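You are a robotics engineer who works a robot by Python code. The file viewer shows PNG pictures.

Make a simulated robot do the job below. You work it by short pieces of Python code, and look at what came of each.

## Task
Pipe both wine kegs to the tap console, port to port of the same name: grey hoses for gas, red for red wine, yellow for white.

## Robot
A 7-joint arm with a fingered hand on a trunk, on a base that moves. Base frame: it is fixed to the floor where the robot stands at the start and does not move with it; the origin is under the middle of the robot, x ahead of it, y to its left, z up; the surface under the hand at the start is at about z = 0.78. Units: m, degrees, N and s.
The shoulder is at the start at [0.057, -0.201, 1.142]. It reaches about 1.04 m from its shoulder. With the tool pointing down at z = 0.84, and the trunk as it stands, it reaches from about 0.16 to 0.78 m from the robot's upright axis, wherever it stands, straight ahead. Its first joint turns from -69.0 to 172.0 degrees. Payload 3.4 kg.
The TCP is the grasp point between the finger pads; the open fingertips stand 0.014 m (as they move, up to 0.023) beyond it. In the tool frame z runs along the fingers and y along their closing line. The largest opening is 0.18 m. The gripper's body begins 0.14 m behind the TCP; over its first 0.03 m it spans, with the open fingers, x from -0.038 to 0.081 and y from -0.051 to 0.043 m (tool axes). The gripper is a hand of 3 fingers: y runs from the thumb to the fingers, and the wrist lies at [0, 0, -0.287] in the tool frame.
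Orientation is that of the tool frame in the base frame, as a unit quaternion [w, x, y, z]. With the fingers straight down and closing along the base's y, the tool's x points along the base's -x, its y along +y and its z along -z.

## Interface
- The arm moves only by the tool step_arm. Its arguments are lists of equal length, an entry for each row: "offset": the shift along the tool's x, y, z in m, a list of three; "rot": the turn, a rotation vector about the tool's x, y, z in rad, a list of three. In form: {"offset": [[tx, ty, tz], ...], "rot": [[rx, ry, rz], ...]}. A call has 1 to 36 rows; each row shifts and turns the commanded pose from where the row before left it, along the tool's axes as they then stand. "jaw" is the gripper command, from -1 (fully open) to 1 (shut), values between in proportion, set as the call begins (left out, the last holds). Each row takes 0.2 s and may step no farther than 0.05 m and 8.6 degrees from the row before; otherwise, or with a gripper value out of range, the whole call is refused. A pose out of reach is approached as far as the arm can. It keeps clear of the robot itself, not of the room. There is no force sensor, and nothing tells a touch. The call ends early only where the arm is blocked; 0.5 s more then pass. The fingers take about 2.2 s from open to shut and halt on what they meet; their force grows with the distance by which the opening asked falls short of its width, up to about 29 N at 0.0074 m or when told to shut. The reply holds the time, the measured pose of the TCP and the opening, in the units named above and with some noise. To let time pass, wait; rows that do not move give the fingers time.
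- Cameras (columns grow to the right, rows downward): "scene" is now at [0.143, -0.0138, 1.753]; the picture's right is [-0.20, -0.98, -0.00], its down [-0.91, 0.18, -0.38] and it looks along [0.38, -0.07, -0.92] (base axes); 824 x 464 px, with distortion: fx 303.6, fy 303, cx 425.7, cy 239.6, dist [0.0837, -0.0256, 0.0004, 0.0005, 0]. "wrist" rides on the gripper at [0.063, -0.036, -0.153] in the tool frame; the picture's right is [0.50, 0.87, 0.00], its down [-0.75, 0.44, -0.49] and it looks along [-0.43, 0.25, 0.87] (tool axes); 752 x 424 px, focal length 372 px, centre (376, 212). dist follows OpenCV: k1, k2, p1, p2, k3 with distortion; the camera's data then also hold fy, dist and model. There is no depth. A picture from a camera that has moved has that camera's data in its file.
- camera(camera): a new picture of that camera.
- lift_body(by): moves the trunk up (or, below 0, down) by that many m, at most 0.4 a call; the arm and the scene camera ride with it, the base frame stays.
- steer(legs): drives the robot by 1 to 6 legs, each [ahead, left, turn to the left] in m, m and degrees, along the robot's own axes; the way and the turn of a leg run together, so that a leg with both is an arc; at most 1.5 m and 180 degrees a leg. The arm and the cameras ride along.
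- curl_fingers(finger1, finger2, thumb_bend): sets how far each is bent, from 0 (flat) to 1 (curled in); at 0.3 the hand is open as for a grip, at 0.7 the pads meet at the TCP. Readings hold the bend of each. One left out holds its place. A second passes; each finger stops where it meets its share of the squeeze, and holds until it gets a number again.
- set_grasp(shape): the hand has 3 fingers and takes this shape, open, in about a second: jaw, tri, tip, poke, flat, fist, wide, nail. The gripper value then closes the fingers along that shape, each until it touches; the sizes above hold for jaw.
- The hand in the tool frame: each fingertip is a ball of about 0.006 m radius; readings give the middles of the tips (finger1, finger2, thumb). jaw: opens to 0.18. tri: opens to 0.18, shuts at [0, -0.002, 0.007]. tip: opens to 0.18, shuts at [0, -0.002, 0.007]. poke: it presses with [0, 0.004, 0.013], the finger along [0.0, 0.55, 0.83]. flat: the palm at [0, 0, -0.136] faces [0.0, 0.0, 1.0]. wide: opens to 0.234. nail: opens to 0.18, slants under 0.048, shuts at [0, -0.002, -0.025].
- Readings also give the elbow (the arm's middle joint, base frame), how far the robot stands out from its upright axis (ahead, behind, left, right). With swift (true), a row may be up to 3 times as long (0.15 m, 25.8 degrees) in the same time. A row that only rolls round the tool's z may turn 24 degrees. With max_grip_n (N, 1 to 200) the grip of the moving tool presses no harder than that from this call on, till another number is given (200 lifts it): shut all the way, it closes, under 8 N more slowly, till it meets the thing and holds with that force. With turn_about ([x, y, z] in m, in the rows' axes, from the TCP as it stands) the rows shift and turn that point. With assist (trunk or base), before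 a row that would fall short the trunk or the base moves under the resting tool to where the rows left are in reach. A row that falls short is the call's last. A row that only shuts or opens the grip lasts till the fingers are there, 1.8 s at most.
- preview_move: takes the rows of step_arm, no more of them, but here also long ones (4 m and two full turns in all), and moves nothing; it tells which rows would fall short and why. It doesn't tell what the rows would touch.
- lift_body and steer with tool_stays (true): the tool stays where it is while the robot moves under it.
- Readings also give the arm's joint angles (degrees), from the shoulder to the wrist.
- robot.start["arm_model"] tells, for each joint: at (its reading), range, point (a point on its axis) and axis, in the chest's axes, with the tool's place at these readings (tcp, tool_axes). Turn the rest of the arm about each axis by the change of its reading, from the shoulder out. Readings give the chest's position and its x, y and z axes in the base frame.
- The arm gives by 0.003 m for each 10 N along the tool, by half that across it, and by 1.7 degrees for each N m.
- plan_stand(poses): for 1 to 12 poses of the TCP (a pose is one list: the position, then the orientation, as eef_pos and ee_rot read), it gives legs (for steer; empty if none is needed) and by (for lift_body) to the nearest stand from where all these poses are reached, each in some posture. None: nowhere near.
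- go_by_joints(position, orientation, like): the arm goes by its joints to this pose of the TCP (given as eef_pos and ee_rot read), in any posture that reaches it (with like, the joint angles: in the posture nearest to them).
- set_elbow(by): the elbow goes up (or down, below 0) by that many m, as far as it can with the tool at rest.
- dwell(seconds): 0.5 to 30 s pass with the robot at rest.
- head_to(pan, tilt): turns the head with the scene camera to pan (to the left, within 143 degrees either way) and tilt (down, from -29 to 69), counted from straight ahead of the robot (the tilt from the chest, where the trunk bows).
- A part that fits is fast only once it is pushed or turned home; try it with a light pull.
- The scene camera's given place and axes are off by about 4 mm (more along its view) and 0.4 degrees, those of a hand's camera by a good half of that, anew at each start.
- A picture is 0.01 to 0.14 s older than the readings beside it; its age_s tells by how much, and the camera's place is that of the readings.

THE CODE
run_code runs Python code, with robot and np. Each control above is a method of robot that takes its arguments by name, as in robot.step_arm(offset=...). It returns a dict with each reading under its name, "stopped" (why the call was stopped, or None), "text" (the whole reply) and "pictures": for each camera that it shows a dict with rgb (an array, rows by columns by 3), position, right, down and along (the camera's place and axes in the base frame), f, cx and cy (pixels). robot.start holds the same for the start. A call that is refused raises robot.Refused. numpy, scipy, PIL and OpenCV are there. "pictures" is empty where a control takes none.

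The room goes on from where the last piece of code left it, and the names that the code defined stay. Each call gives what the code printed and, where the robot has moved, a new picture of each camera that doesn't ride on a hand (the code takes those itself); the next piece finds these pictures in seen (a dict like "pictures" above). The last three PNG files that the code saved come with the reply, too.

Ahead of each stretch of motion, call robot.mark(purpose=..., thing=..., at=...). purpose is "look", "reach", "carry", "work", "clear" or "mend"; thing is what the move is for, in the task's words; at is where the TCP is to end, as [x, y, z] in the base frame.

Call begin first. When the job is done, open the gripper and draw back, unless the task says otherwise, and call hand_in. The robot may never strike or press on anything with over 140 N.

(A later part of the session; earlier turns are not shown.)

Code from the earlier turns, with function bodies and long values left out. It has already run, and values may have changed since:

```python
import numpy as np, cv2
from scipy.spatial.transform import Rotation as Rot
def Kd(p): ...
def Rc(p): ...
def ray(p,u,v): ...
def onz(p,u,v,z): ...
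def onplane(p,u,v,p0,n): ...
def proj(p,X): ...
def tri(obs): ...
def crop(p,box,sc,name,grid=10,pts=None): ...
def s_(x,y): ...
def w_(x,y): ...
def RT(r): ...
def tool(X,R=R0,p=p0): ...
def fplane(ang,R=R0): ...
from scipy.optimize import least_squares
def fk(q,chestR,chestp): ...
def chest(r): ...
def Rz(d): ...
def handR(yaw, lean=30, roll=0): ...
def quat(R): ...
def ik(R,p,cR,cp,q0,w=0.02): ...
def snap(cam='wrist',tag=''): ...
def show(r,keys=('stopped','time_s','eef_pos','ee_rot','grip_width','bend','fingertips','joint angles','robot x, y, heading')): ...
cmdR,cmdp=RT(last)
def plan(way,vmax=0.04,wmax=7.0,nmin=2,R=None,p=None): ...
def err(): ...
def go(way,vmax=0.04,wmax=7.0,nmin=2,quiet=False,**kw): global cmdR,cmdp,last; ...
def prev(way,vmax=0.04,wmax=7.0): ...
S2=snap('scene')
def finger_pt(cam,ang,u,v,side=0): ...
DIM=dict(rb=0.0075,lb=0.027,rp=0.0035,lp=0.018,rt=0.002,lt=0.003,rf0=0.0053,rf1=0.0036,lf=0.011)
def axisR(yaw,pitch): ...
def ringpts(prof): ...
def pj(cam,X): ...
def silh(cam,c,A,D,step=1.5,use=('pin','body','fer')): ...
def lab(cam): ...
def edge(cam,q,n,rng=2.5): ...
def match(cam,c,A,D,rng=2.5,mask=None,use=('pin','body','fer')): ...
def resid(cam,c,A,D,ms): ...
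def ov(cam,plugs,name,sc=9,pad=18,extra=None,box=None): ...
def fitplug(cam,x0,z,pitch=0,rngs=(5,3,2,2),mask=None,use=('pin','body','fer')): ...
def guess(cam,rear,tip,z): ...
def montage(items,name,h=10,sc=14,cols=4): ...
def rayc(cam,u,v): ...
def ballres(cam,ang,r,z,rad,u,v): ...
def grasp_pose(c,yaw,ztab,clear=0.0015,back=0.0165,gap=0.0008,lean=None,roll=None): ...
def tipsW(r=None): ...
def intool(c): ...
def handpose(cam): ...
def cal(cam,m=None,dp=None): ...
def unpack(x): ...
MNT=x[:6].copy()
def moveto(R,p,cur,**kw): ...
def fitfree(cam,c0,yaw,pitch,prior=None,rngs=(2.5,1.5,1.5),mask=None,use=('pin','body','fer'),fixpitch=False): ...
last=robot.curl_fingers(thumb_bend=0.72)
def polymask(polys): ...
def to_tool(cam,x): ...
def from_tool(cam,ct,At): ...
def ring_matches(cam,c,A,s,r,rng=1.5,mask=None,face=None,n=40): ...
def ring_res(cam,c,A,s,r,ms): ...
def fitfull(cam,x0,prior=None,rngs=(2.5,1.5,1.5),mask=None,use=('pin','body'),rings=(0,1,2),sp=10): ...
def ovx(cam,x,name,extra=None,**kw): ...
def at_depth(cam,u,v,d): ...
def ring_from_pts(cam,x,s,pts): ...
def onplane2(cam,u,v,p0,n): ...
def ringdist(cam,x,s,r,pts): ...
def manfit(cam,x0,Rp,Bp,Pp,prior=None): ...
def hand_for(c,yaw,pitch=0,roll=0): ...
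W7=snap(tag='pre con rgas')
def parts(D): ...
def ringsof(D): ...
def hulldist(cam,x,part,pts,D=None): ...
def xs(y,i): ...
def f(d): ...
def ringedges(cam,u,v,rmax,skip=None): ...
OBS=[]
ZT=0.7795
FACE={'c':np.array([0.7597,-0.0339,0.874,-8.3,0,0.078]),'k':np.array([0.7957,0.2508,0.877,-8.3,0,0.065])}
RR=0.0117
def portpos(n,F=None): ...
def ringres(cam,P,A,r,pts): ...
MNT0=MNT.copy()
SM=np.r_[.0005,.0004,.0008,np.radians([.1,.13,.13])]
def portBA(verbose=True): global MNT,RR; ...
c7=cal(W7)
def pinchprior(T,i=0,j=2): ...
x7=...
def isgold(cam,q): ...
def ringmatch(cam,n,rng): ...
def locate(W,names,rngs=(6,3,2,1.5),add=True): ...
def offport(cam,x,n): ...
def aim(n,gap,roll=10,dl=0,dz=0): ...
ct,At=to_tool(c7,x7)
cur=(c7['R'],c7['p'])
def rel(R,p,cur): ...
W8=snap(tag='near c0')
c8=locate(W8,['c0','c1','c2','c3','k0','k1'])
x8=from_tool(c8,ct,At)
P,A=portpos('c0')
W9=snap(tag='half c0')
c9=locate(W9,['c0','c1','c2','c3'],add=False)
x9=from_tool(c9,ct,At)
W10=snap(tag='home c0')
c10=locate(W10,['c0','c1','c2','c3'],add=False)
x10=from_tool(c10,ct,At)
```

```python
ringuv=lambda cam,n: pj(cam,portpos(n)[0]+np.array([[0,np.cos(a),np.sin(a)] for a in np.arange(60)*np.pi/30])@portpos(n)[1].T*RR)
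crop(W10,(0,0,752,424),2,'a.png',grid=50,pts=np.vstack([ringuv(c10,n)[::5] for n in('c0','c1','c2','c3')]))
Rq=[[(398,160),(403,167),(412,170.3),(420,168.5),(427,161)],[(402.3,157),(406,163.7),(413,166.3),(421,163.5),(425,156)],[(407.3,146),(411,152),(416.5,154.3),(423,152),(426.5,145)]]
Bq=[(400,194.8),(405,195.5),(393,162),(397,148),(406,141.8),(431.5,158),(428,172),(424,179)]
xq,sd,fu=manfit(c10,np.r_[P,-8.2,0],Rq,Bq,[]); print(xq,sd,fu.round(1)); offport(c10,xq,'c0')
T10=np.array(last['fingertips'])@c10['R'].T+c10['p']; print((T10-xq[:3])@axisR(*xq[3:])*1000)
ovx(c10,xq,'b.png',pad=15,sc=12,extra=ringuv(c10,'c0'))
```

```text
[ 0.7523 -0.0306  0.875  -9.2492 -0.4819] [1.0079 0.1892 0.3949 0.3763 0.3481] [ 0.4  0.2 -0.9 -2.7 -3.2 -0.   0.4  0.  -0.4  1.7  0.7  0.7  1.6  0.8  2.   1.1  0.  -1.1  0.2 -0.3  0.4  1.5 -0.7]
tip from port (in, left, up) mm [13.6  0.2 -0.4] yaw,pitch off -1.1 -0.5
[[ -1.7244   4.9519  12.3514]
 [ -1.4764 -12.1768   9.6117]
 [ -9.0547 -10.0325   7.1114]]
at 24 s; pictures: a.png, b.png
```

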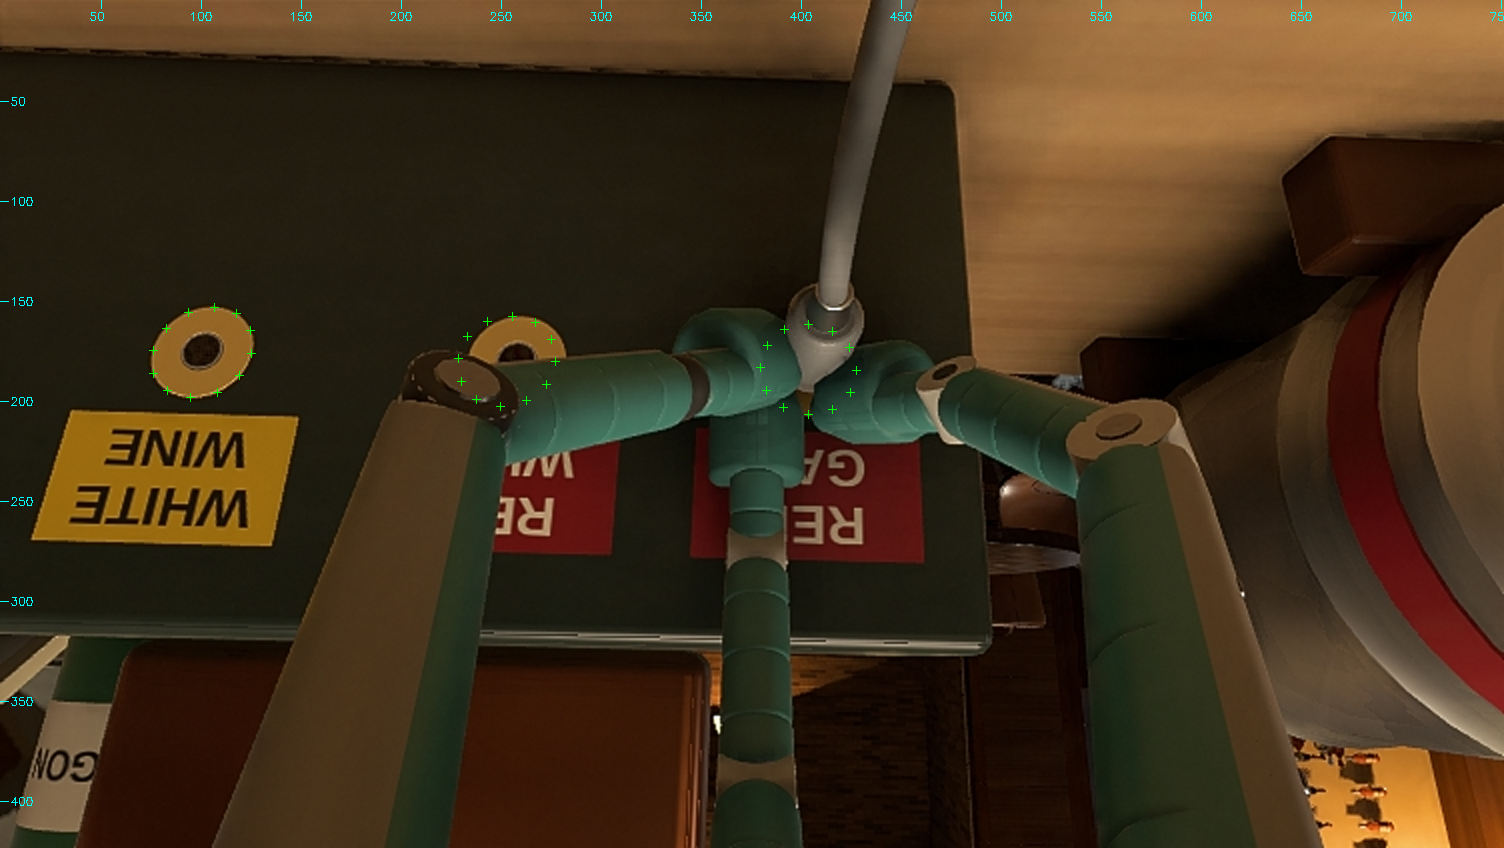

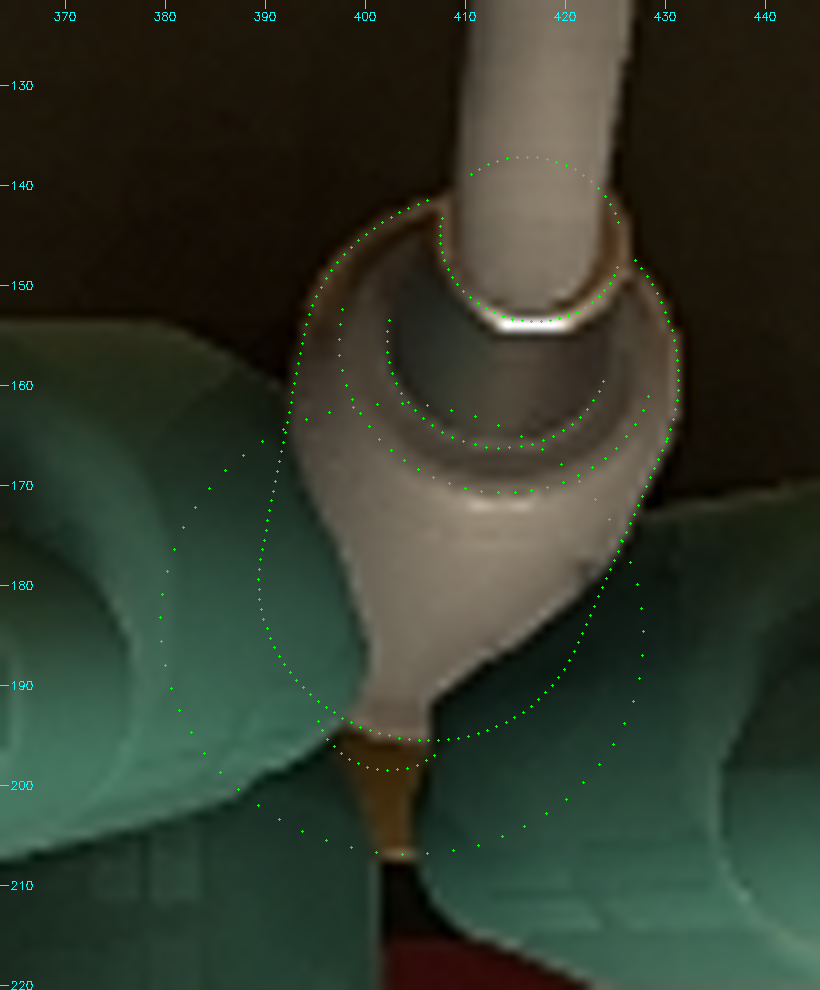

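```python
# face: xyz of port 0, yaw, then the distances of the other ports to the right
FACE={'c':np.r_[FACE['c'][:4],0.0745,0.1542,0.229],'k':np.r_[FACE['k'][:4],0.0659]}
def portpos(n,F=None):
    F=(FACE if F is None else F)[n[0]]; A=axisR(F[3],0); i=int(n[1]); return F[:3]-A[:,1]*(F[3+i] if i else 0),A
def portBA(verbose=True):
    global RR,MNT
    cs=[]
    for c,n,p in OBS:
        if not any(c is d for d in cs): cs.append(c)
    idx=[[c is d for d in cs].index(True) for c,n,p in OBS]
    fk_=list(FACE); st=np.cumsum([8]+[len(FACE[k]) for k in fk_]); F0=np.concatenate([FACE[k] for k in fk_])
    x0=np.r_[MNT,RR,-0.18,F0,np.concatenate([c.get('dp',np.zeros(6)) for c in cs])]
    def un(x): return {k:x[st[i]:st[i+1]] for i,k in enumerate(fk_)},x[st[-1]:].reshape(-1,6)
    def f(x):
        F,dps=un(x); cc=[cal(c,x[:6],d) for c,d in zip(cs,dps)]
        r=np.concatenate([(ringres(cc[i],*portpos(n,F),x[6],p)+x[7])/0.6 for i,(c,n,p) in zip(idx,OBS)]); r=np.sign(r)*np.sqrt(2*(np.sqrt(1+r**2)-1))
        return np.r_[r,(x[:6]-MNT0)/SM,x[7]/0.3,(dps/([.0007]*3+[.001]*3)).ravel(),[(F[k][3]+8.3)/3 for k in fk_],(x[8:st[-1]]-F0)/np.where(np.abs(F0)>2,5,0.03)]
    s=least_squares(f,x0,x_scale='jac'); x=s.x; sd=np.sqrt(np.diag(np.linalg.inv(s.jac.T@s.jac)))
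    F,dps=un(x); FACE.update({k:v.copy() for k,v in F.items()}); RR=x[6]; MNT=x[:6].copy()
    for c,d in zip(cs,dps): c['dp']=d.copy()
    if verbose:
        print('mount',(x[:3]*1000).round(2),np.degrees(x[3:6]).round(2),'ring',round(RR,5),round(x[7],2),'res',np.abs(s.fun).mean().round(2))
        for i,k in enumerate(fk_): print(k,F[k],'sd',sd[st[i]:st[i+1]])
OBS=[o_ for o_ in OBS if o_[0] is not W8]
for W in (W8,W9,W10):
    c=cal(W)
    for n in ('c0','c1','c2','c3','k1'):
        m=ringmatch(c,n,3)
        if len(m)>=10: OBS.append((W,n,m)); print(W['tag'],n,len(m))
m=ringmatch(cal(W7),'c1',3); print(len(m)); OBS.append((W7,'c1',m))
portBA()
c10=cal(W10); P,A=portpos('c0')
xq,sd,fu=manfit(c10,np.r_[P,-8.2,0],Rq,Bq,[]); print(xq,sd); offport(c10,xq,'c0')
offport(c10,from_tool(c10,ct,At),'c0'); c9=cal(W9); offport(c9,from_tool(c9,ct,At),'c0')
```

```text
near c0 c0 13
near c0 c2 48
near c0 c3 24
near c0 k1 13
half c0 c0 14
half c0 c2 48
home c0 c1 24
home c0 c2 47
13
mount [-0.09 -0.36 -1.78] [-0.06  0.11  0.11] ring 0.01242 -0.21 res 0.27
c [ 0.7573 -0.0313  0.8757 -8.3936  0.0749  0.1548  0.2295] sd [0.0007 0.0007 0.0007 0.1149 0.0002 0.0003 0.0005]
k [ 0.7994  0.2546  0.876  -8.4075  0.0663] sd [0.0009 0.0008 0.0007 0.1756 0.0002]
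[ 0.7515 -0.0299  0.8759 -9.1834 -0.3354] [1.0095 0.1889 0.3925 0.3762 0.3481]
tip from port (in, left, up) mm [12.   0.3  0.1] yaw,pitch off -0.8 -0.3
tip from port (in, left, up) mm [22.3 -2.5  1.1] yaw,pitch off 0.2 0.2
tip from port (in, left, up) mm [ 4.6 -1.  -0.7] yaw,pitch off 0.3 0.1
at 24 s; pictures: none, as the robot has not moved
```

```python
def symS(lean):
    c,s=np.cos(np.radians(lean)),np.sin(np.radians(lean)); F=np.array([-np.sqrt(3)/2*c,0.5*c,s]); L=np.array([0.5,np.sqrt(3)/2,0])
    return np.c_[F,L,np.cross(F,L)]
PM=np.array([0.0052,-0.003,0.007])
def pinch_pose(pt,yaw,lean=40,pitch=0,roll=0):
    R=axisR(yaw,pitch)@Rot.from_euler('x',roll,degrees=True).as_matrix()@symS(lean).T
    return R,np.array(pt)-R@PM
yawc=FACE['c'][3]; F_=A[:,0]
tgt=pinch_pose(xq[:3]-F_*0.036+[0,0,-0.0005],yawc)
robot.mark(purpose='mend',thing='grey hose plug in the console RED GAS port',at=tgt[1].tolist())
last=robot.curl_fingers(finger1=0.56,thumb_bend=0.62)
show(last)
cur=(c10['R'],c10['p'])
go([rel(cur[0],cur[1]-F_*0.014+[0,0,0.004],cur),rel(tgt[0],tgt[1]+[0,0,0.007],cur)],vmax=0.012)
last=robot.curl_fingers(finger1=0.62,finger2=0.64)
show(last)
W11=snap(tag='regrip c0'); c11=locate(W11,['c0','c1','c2','c3'])
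ovx(c11,xq,'b.png',pad=45,sc=8,extra=ringuv(c11,'c0'))
```

```text
{'stopped': None, 'time_s': 25.2, 'eef_pos': [0.7358, -0.0413, 0.8823], 'ee_rot': [0.362, 0.292, 0.883, 0.062], 'grip_width': 0.0383, 'bend': [0.56, 0.69, 0.64], 'fingertips': [[0.0272, 0.0274, 0.0075], [-0.0082, 0.005, 0.0066], [-0.0003, -0.0184, 0.0067]], 'joint angles': [88.0, 47.7, -95.6, 126.2, 34.0, -84.1, 30.7], 'robot x, y, heading': [0.0577, 0.1173, -0.1]}
rows 4 t 26.6 pos [0.7165, -0.0225, 0.8914] err mm,deg [-1.67  0.92  0.38] [-0.09  0.01  0.02] q [88.9, 45.7, -93.3, 128.1, 39.6, -88.2, 33.1] w 0.0395
{'stopped': None, 'time_s': 27.6, 'eef_pos': [0.718, -0.023, 0.89], 'ee_rot': [0.336, 0.309, 0.888, 0.064], 'grip_width': 0.0278, 'bend': [0.62, 0.64, 0.62], 'fingertips': [[0.0219, 0.0125, 0.0066], [-0.0171, 0.01, 0.007], [0.0006, -0.0245, 0.0073]], 'joint angles': [88.8, 45.8, -93.3, 128.0, 39.5, -88.1, 33.1], 'robot x, y, heading': [0.0577, 0.1174, -0.1]}
rings {'c0': 24, 'c1': 20, 'c2': 28} dp [-0.38  0.37 -0.42 -0.47  0.05  0.11] res 0.22
at 28 s; pictures: scene, b.png
```

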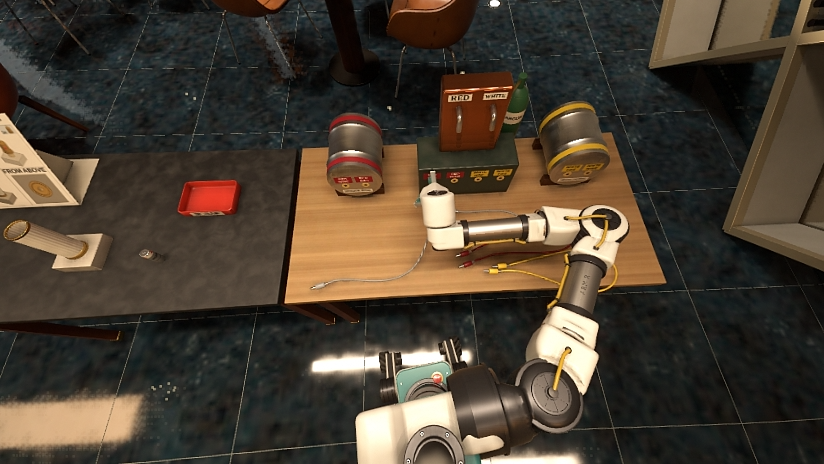

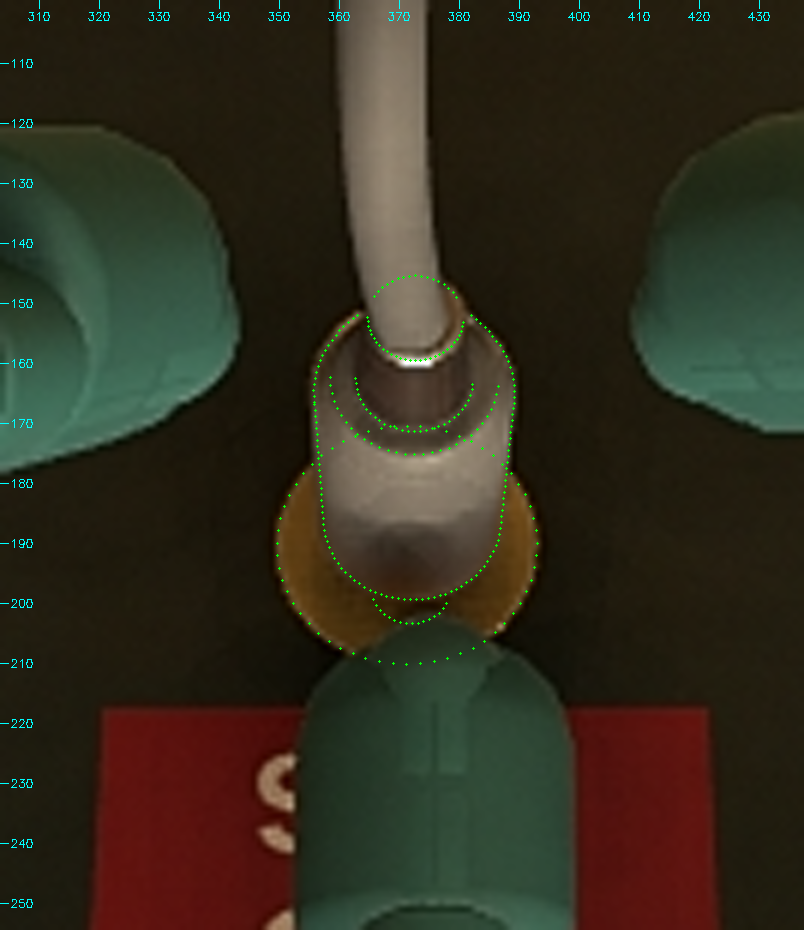

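```python
cur=(c11['R'],c11['p'])
print((tgt[1]-cur[1])@A*1000)
go([rel(tgt[0],tgt[1]+[0,0,-0.0005],cur)],vmax=0.005)
last=robot.curl_fingers(finger1=0.70,thumb_bend=0.70)
show(last)
W12=snap(tag='pinch c0'); c12=locate(W12,['c0','c1','c2','c3'],add=False)
def tipsrel(cam,x): return ((np.array(last['fingertips'])@cam['R'].T+cam['p']-x[:3])@axisR(*x[3:])*1000).round(1)
print(tipsrel(c12,xq))
ovx(c12,xq,'b.png',pad=45,sc=8,extra=ringuv(c12,'c0'))
```

```text
[-0.9354 -1.8167 -5.4628]
rows 3 t 29.3 pos [0.7156, -0.0264, 0.8836] err mm,deg [-1.38 -1.32 -1.46] [-0.17  0.02  0.12] q [88.1, 46.2, -93.6, 128.1, 38.6, -87.6, 33.1] w 0.0278
{'stopped': None, 'time_s': 30.6, 'eef_pos': [0.7139, -0.0261, 0.8858], 'ee_rot': [0.335, 0.309, 0.888, 0.063], 'grip_width': 0.0003, 'bend': [0.68, 0.64, 0.7], 'fingertips': [[0.0063, 0.0057, 0.0081], [-0.0171, 0.01, 0.007], [0.0002, -0.0069, 0.0076]], 'joint angles': [88.2, 46.2, -93.6, 128.4, 38.8, -87.8, 33.1], 'robot x, y, heading': [0.0576, 0.1174, -0.1]}
rings {'c0': 13, 'c2': 48} dp [ 0.34  0.3  -0.9   0.13 -0.03  0.08] res 0.21
[[-34.3   6.5   0.7]
 [-17.8  -1.3  16. ]
 [-35.3  -7.5   0.5]]
at 31 s; pictures: scene, b.png
```

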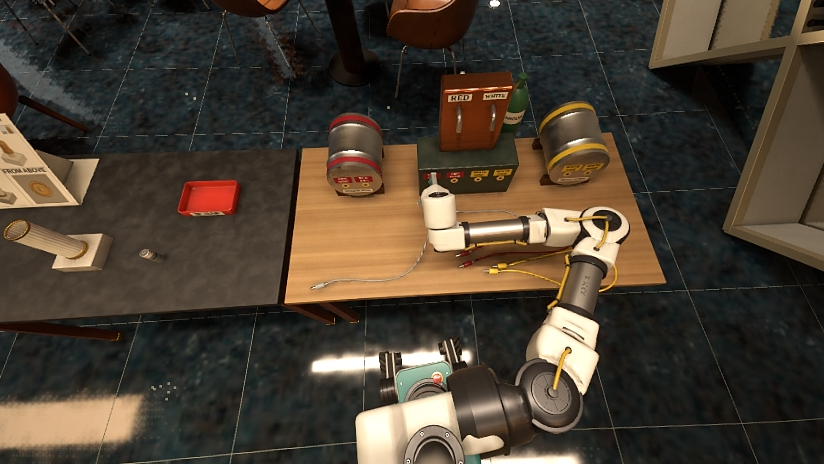

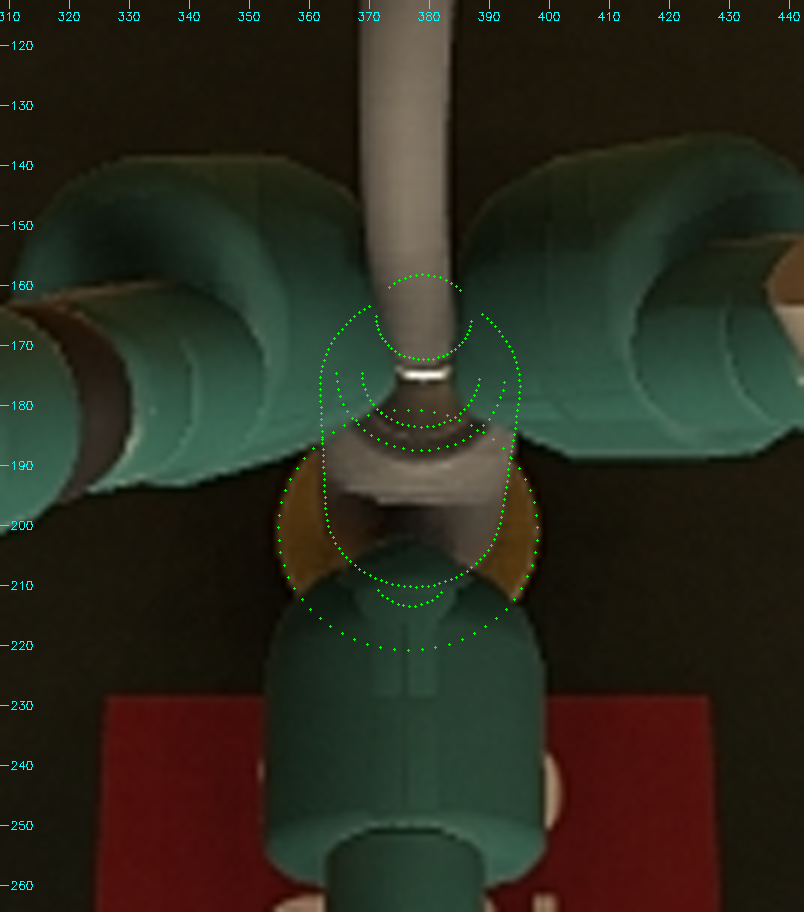

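```python
robot.mark(purpose='work',thing='grey hose plug home in the console RED GAS port',at=(c12['p']+F_*0.009).tolist())
go([(cmdR,cmdp+F_*0.011)],vmax=0.004)
show(last)
W13=snap(tag='push c0'); c13=locate(W13,['c0','c1','c2','c3'],add=False)
xh=np.r_[P,yawc,0]
print(tipsrel(c13,xh),(c13['p']-c12['p'])@A*1000)
ovx(c13,xh,'b.png',pad=45,sc=8,extra=ringuv(c13,'c0'))
```

```text
rows 4 t 32.0 pos [0.7233, -0.0253, 0.8843] err mm,deg [-4.57  1.39 -0.76] [-0.27  0.44  0.1 ] q [88.2, 45.5, -93.3, 126.5, 39.5, -87.1, 32.1] w 0.0008
{'stopped': None, 'time_s': 32.0, 'eef_pos': [0.7233, -0.0253, 0.8843], 'ee_rot': [0.333, 0.308, 0.889, 0.062], 'grip_width': 0.0008, 'bend': [0.69, 0.64, 0.69], 'fingertips': [[0.0078, 0.0051, 0.0076], [-0.0171, 0.01, 0.007], [-0.0006, -0.0087, 0.0067]], 'joint angles': [88.2, 45.5, -93.3, 126.5, 39.5, -87.1, 32.1], 'robot x, y, heading': [0.0575, 0.1174, -0.1]}
rings {'c0': 11, 'c2': 48} dp [-0.23 -0.09  0.02 -0.05 -0.05  0.06] res 0.24
[[-34.2   9.5   0.2]
 [-16.    1.3  16. ]
 [-34.5  -6.7   1.2]] [ 7.6727  1.7659 -0.2438]
at 32 s; pictures: scene, b.png
```

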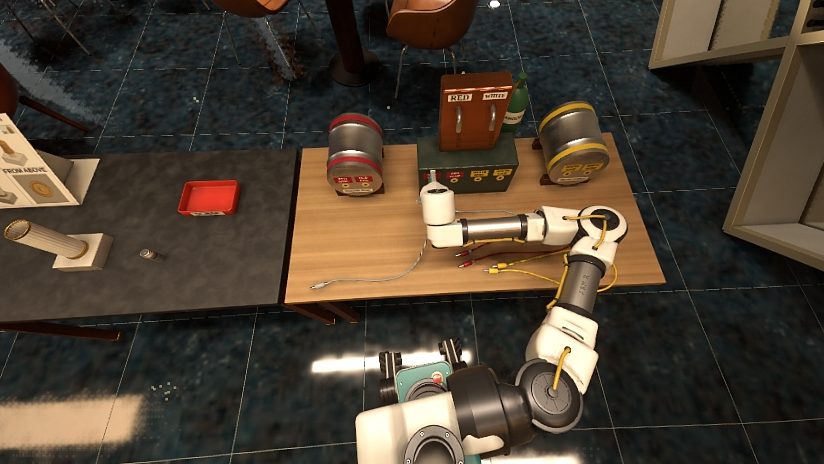

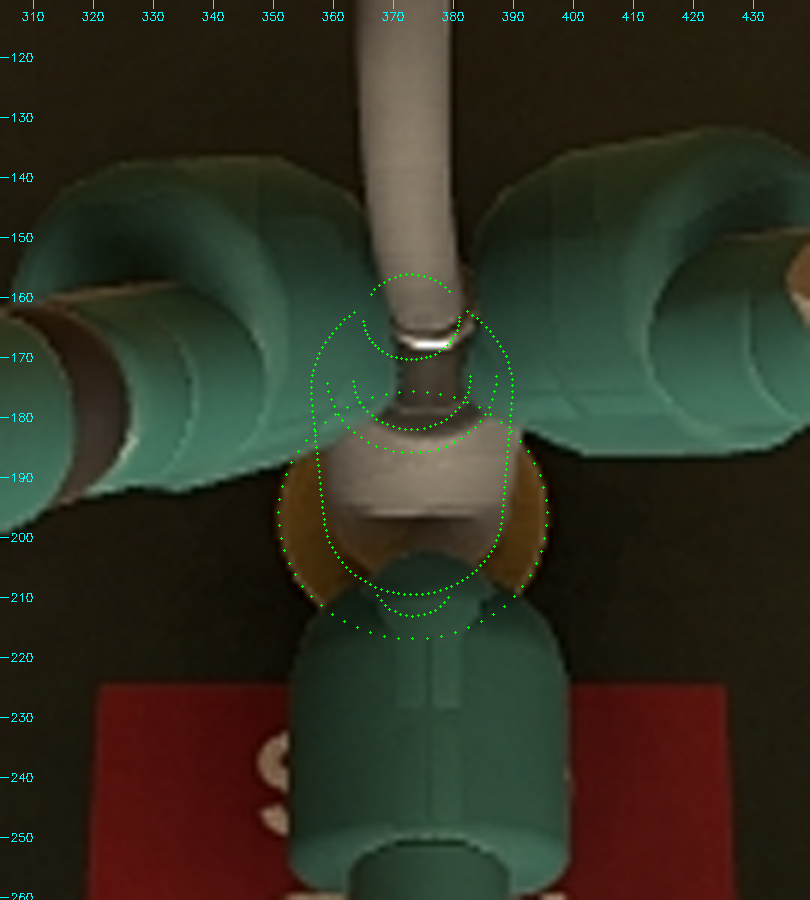

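```python
go([(cmdR,cmdp+A@np.array([0.005,-0.0012,0.0005]))],vmax=0.004)
show(last)
W14=snap(tag='push2 c0'); c14=locate(W14,['c0','c1','c2','c3'],add=False)
print(tipsrel(c14,xh),(c14['p']-c13['p'])@A*1000)
ovx(c14,xh,'b.png',pad=30,sc=10,extra=ringuv(c14,'c0'))
```

```text
rows 3 t 32.9 pos [0.7234, -0.0258, 0.8844] err mm,deg [-9.24  2.8  -1.16] [-0.21  0.39  0.24] q [88.2, 45.7, -93.2, 126.0, 39.7, -86.7, 31.5] w 0.0007
{'stopped': None, 'time_s': 32.9, 'eef_pos': [0.7234, -0.0258, 0.8844], 'ee_rot': [0.333, 0.307, 0.889, 0.063], 'grip_width': 0.0007, 'bend': [0.68, 0.64, 0.7], 'fingertips': [[0.008, 0.0065, 0.0076], [-0.0171, 0.01, 0.007], [0.0001, -0.0071, 0.0073]], 'joint angles': [88.2, 45.7, -93.2, 126.0, 39.7, -86.7, 31.5], 'robot x, y, heading': [0.0576, 0.1173, -0.1]}
rings {'c2': 48} dp [ 0.21 -0.82  0.13 -0.03 -0.04  0.11] res 0.23
[[-31.7   9.1   0.3]
 [-14.   -0.3  15.7]
 [-31.8  -6.7   0.6]] [ 2.0855 -1.7281 -0.2877]
at 33 s; pictures: scene, b.png
```

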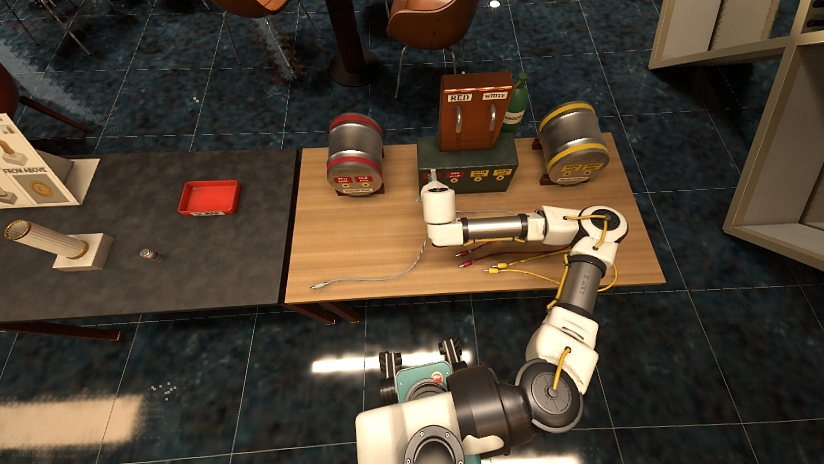

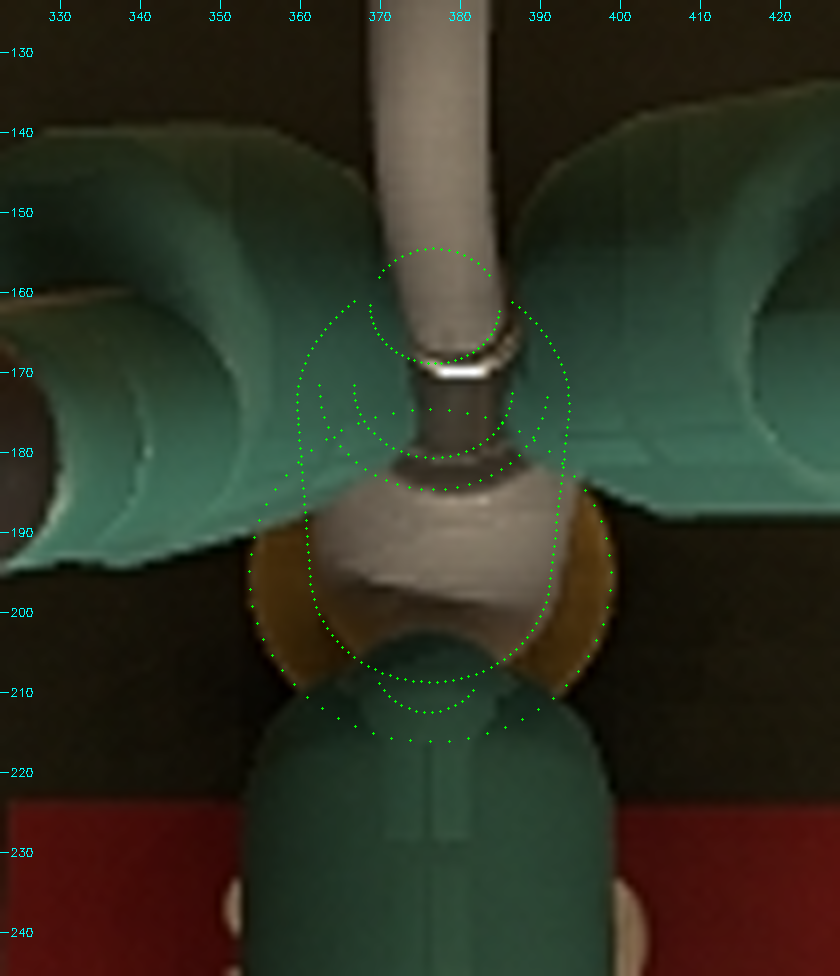

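```python
robot.mark(purpose='work',thing='light pull on the grey hose plug in the console RED GAS port',at=(c14['p']-F_*0.006).tolist())
go([(cmdR,cmdp+A@np.array([-0.015,0,0]))],vmax=0.005)
show(last)
W15=snap(tag='pull c0'); c15=locate(W15,['c0','c1','c2','c3'],add=False)
print(tipsrel(c15,xh),(c15['p']-c14['p'])@A*1000)
ovx(c15,xh,'b.png',pad=30,sc=10,extra=ringuv(c15,'c0'))
crop(seen['scene'],(280,150,680,320),4,'a.png',grid=20)
```

```text
rows 6 t 34.3 pos [0.7216, -0.0276, 0.8835] err mm,deg [ 3.8  -1.19 -2.06] [-0.19 -0.21 -0.03] q [87.8, 46.2, -93.1, 127.7, 38.4, -87.6, 32.7] w 0.0
{'stopped': None, 'time_s': 34.3, 'eef_pos': [0.7216, -0.0276, 0.8835], 'ee_rot': [0.338, 0.309, 0.887, 0.064], 'grip_width': 0.0, 'bend': [0.68, 0.64, 0.7], 'fingertips': [[0.0057, 0.0082, 0.0095], [-0.0171, 0.01, 0.007], [-0.0004, -0.0061, 0.0071]], 'joint angles': [87.8, 46.2, -93.1, 127.7, 38.4, -87.6, 32.7], 'robot x, y, heading': [0.0578, 0.1173, -0.1]}
rings {'c2': 48} dp [-0.14 -0.6   0.02 -0.01 -0.03  0.02] res 0.19
[[-31.2   8.    0.3]
 [-17.1  -1.9  15.6]
 [-34.2  -7.4   1. ]] [-3.0321 -1.3906 -0.3282]
at 34 s; pictures: scene, b.png, a.png
```

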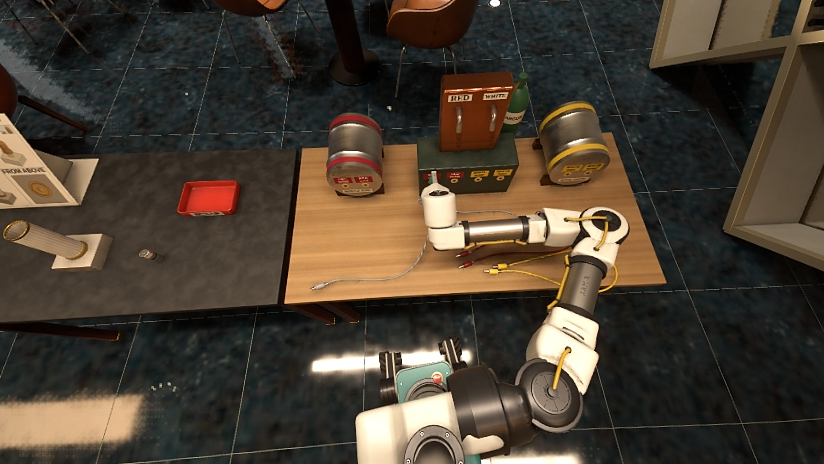

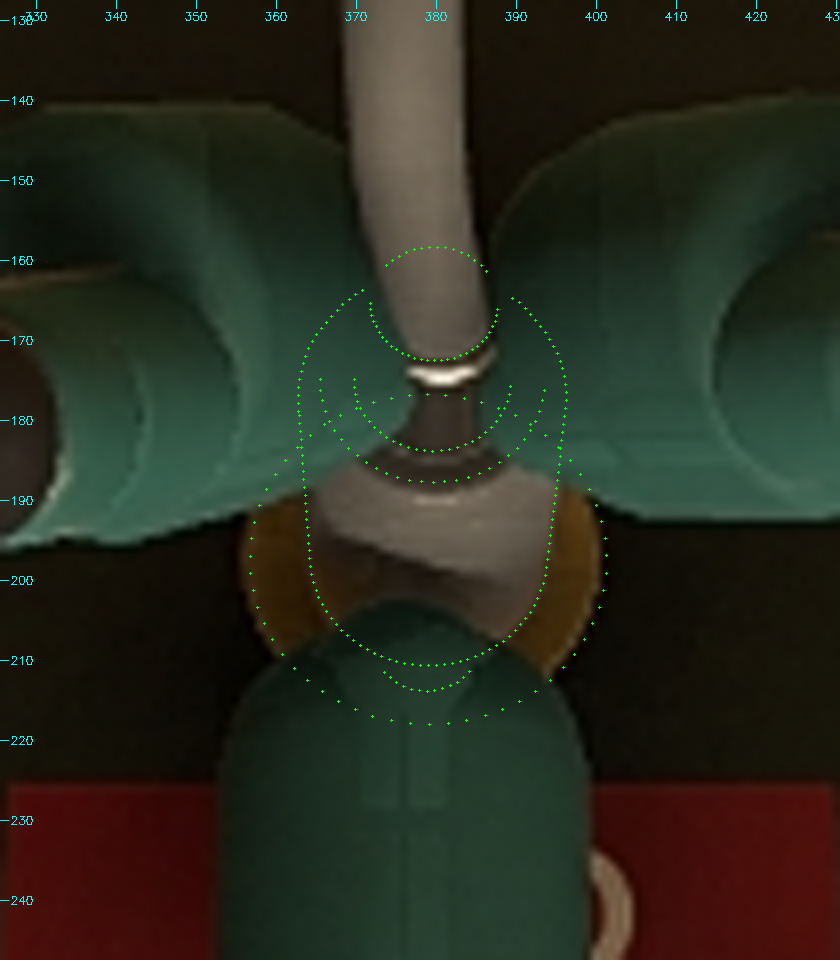

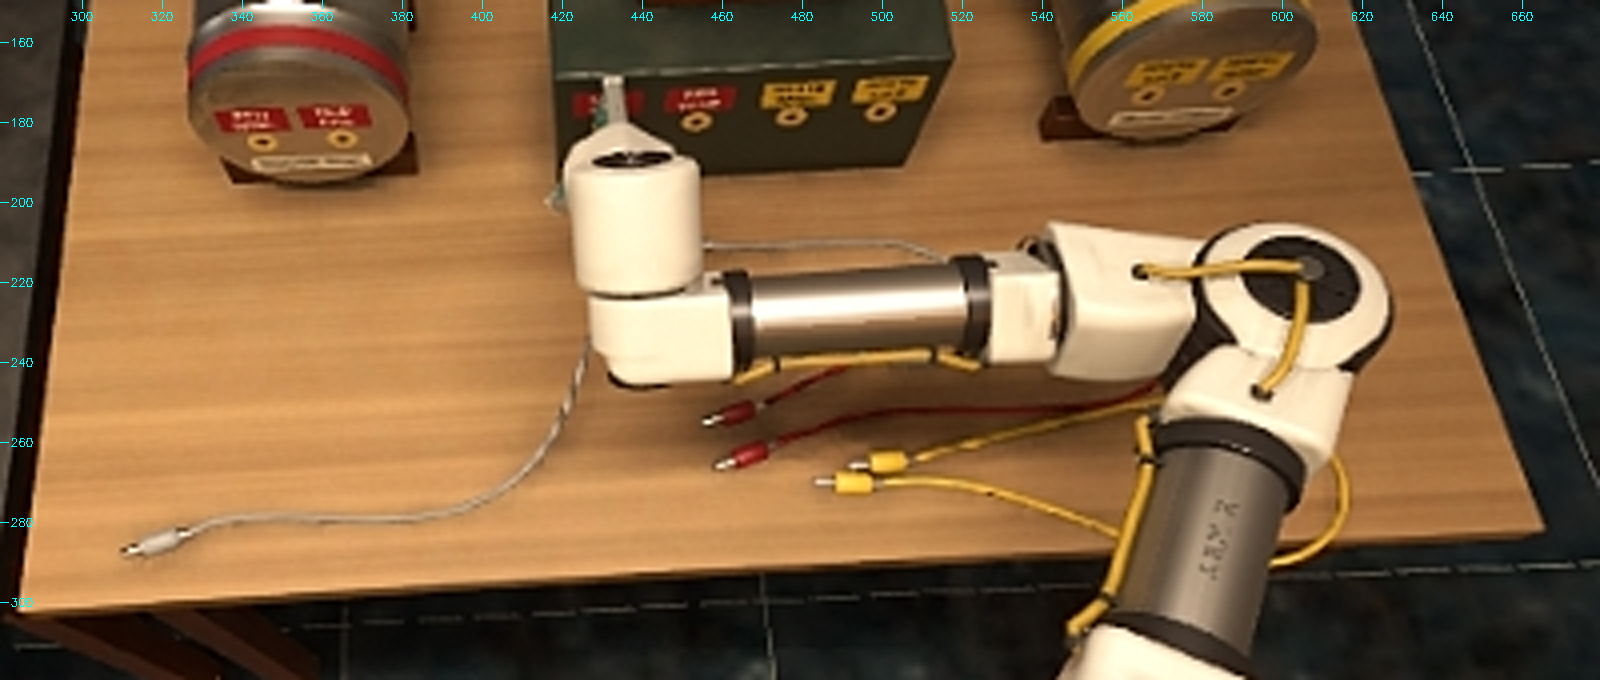

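```python
LEAN=50
def pm(r): return np.array([0.433*r,-0.25*r,0.007])
def pick_pose(c,yaw,lean=None,back=0.023,zc=0.0073):
    lean=LEAN if lean is None else lean
    R=axisR(yaw,0)@symS(lean).T
    return R,np.r_[c[:2],ZT+zc]-Rz(yaw)[:,0]*back-R@pm(0.0163)
S4=snap('scene')
crop(S4,(295,265,345,305),16,'a.png'); crop(S2,(295,265,345,305),16,'b.png')
print(last['elbow'])
print(proj(S2,[[0.5032,0.4041,0.7878],np.array([0.5032,0.4041,0.7878])+Rz(84)[:,0]*0.018,np.array([0.5032,0.4041,0.7878])-Rz(84)[:,0]*0.028]))
```

```text
[0.4012, -0.3364, 1.0908]
[[315.753  286.9301]
 [309.9643 287.5049]
 [324.7113 286.0436]]
at 34 s; pictures: a.png, b.png
```

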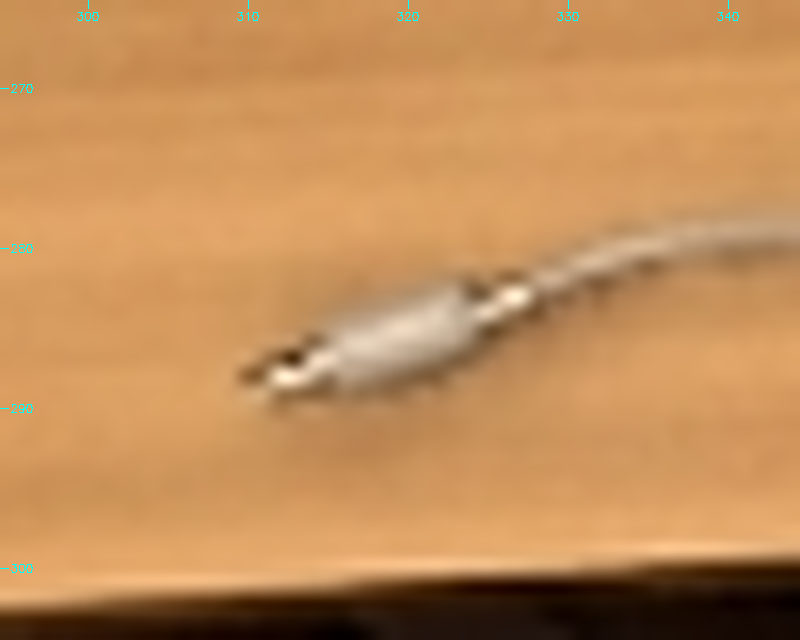

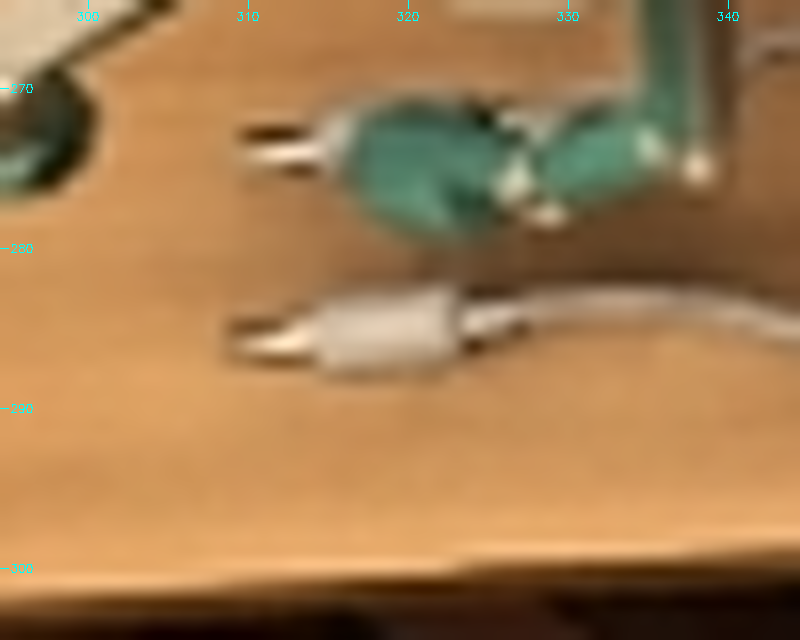

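```python
SOFF=np.array([1.4,1.5]); ZA=ZT+DIM['rb']
def sguess(S,rear,tip):
    a,b=onz(S,*(np.array(rear)+SOFF),ZA),onz(S,*(np.array(tip)+SOFF),ZA); d=(b-a)/np.linalg.norm(b-a)
    c=(a+d*DIM['lb']+b-d*DIM['lp'])/2; return np.array([c[0],c[1],ZA,np.degrees(np.arctan2(d[1],d[0])),0])
xb=sguess(S4,(324,283.8),(309.8,288.5)); print(xb)
def jaw_r(r): return 1-2*(2*r-0.012)/0.18
def handnow():
    return RT(last)
Rh,ph=pick_pose(xb[:3],xb[3]); ph=ph+[0,0,0.035]
up=cmdp-F_*0.03+[0,0,0.05]
way=[(cmdR,up),(pinch_pose([0,0,0],40,45)[0],np.array([0.62,0.20,0.94])),(pinch_pose([0,0,0],xb[3]-8,49)[0],ph+[0.02,-0.02,0.04]),(Rh,ph)]
print(prev(way))
```

```text
[ 0.4995  0.3993  0.7877 97.7874  0.    ]
('every row is in reach\nfingertips at the last pose, as now bent (base frame): [[0.491, 0.381, 0.825], [0.499, 0.394, 0.843], [0.506, 0.38, 0.825]]', 19)
at 34 s; pictures: scene
```

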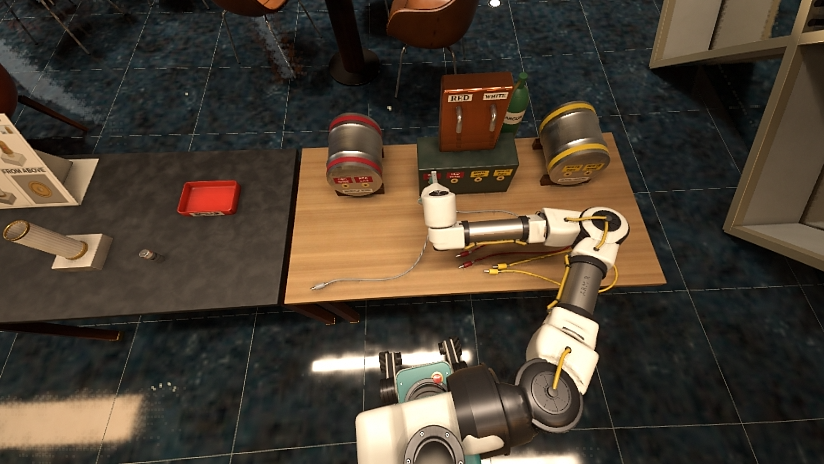

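```python
def release(n,r=0.021,back=0.025,upz=0.04):
    global last
    P,A=portpos(n); end=cmdp-A[:,0]*back+[0,0,upz]
    robot.mark(purpose='clear',thing='hose plug seated in its port',at=end.tolist())
    off,rot,poses=plan([(cmdR,end)],vmax=0.025)
    last=robot.step_arm(offset=[[0,0,0]]+off,rot=[[0,0,0]]+rot,jaw=jaw_r(r))
    globals().update(cmdR=poses[-1][0],cmdp=poses[-1][1])
    print(last['stopped'],last['time_s'],err(),last['fingertips'])
release('c0')
W16=snap(tag='released c0'); c16=locate(W16,['c0','c1','c2','c3','k1'])
xf=fitfull(c16,xh); print(xf); offport(c16,xf[0],'c0')
ovx(c16,xh,'b.png',pad=30,sc=10,extra=ringuv(c16,'c0'))
```

```text
None 36.3 (array([-0.5654,  1.464 , -1.1601]), array([-0.1196, -0.0082, -0.0135])) [[0.0189, 0.0108, 0.0068], [-0.0188, 0.0106, 0.007], [0.0, -0.0208, 0.0068]]
rings {'c0': 33, 'c1': 15, 'c2': 24, 'c3': 48, 'k1': 48} dp [-0.25 -0.73 -0.39  0.14 -0.18  0.08] res 0.25
(array([ 0.7515, -0.0306,  0.8784, -9.033 , -1.5374]), array([0.001 , 0.0002, 0.0005, 0.1925, 0.3062]), 132, np.float64(0.3725818347685794))
tip from port (in, left, up) mm [12.2 -0.3  2.2] yaw,pitch off -0.6 -1.5
at 36 s; pictures: scene, b.png
```

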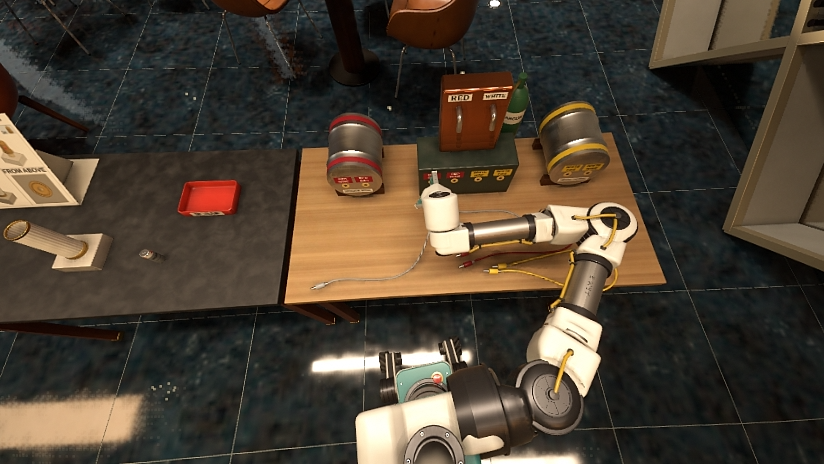

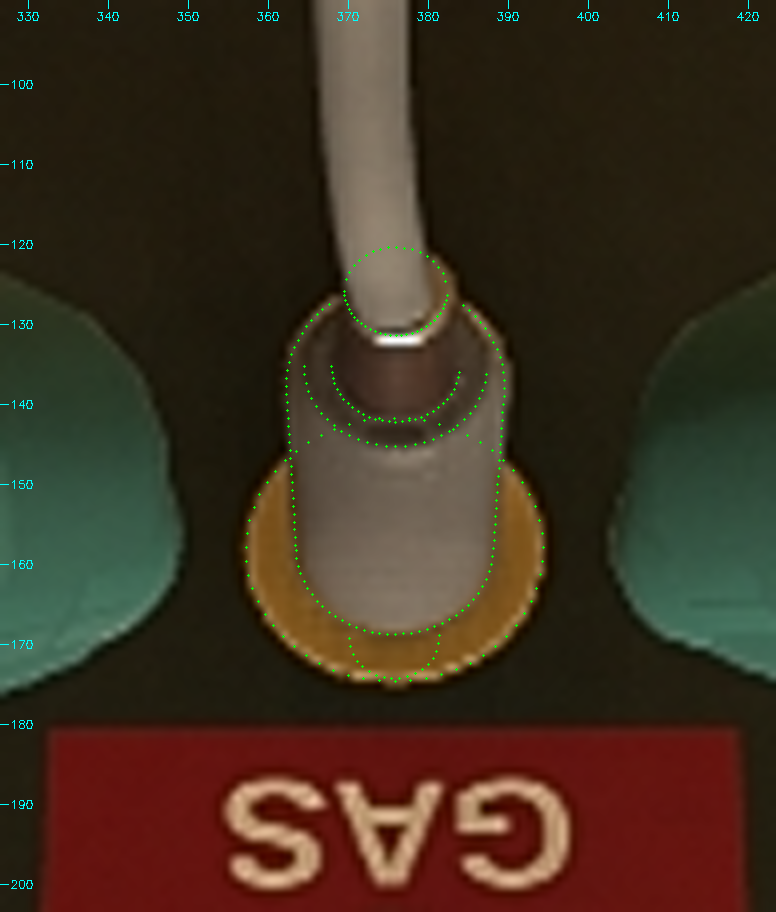

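```python
robot.mark(purpose='reach',thing='grey hose, second plug',at=pick_pose(xb[:3],xb[3])[1].tolist())
way=[(pinch_pose([0,0,0],40,45)[0],np.array([0.61,0.19,0.93])),(pinch_pose([0,0,0],xb[3]-10,49)[0],ph+[0.02,-0.03,0.035]),(Rh,ph)]
go(way); print(last['elbow'])
W17=snap(tag='hover b'); c17=cal(W17)
def fit_table(cam,x0,rngs=(7,5,3,2,1.5),mask=None,sz=0.0007):
    return fitfull(cam,np.r_[x0[:2],ZA,x0[3],0],prior=lambda y:[(y[2]-ZA)/sz],rngs=rngs,mask=mask,sp=0.5)
ovx(c17,xb,'a.png',pad=50,sc=8)
```

```text
rows 18 t 41.0 pos [0.5022, 0.3788, 0.8323] err mm,deg [-0.43  2.45 -0.24] [-0.01 -0.09 -0.13] q [93.3, 21.3, -106.7, 118.4, 75.4, -26.1, -56.8] w 0.0302
[0.4875, -0.1918, 1.1081]
at 41 s; pictures: scene, a.png
```

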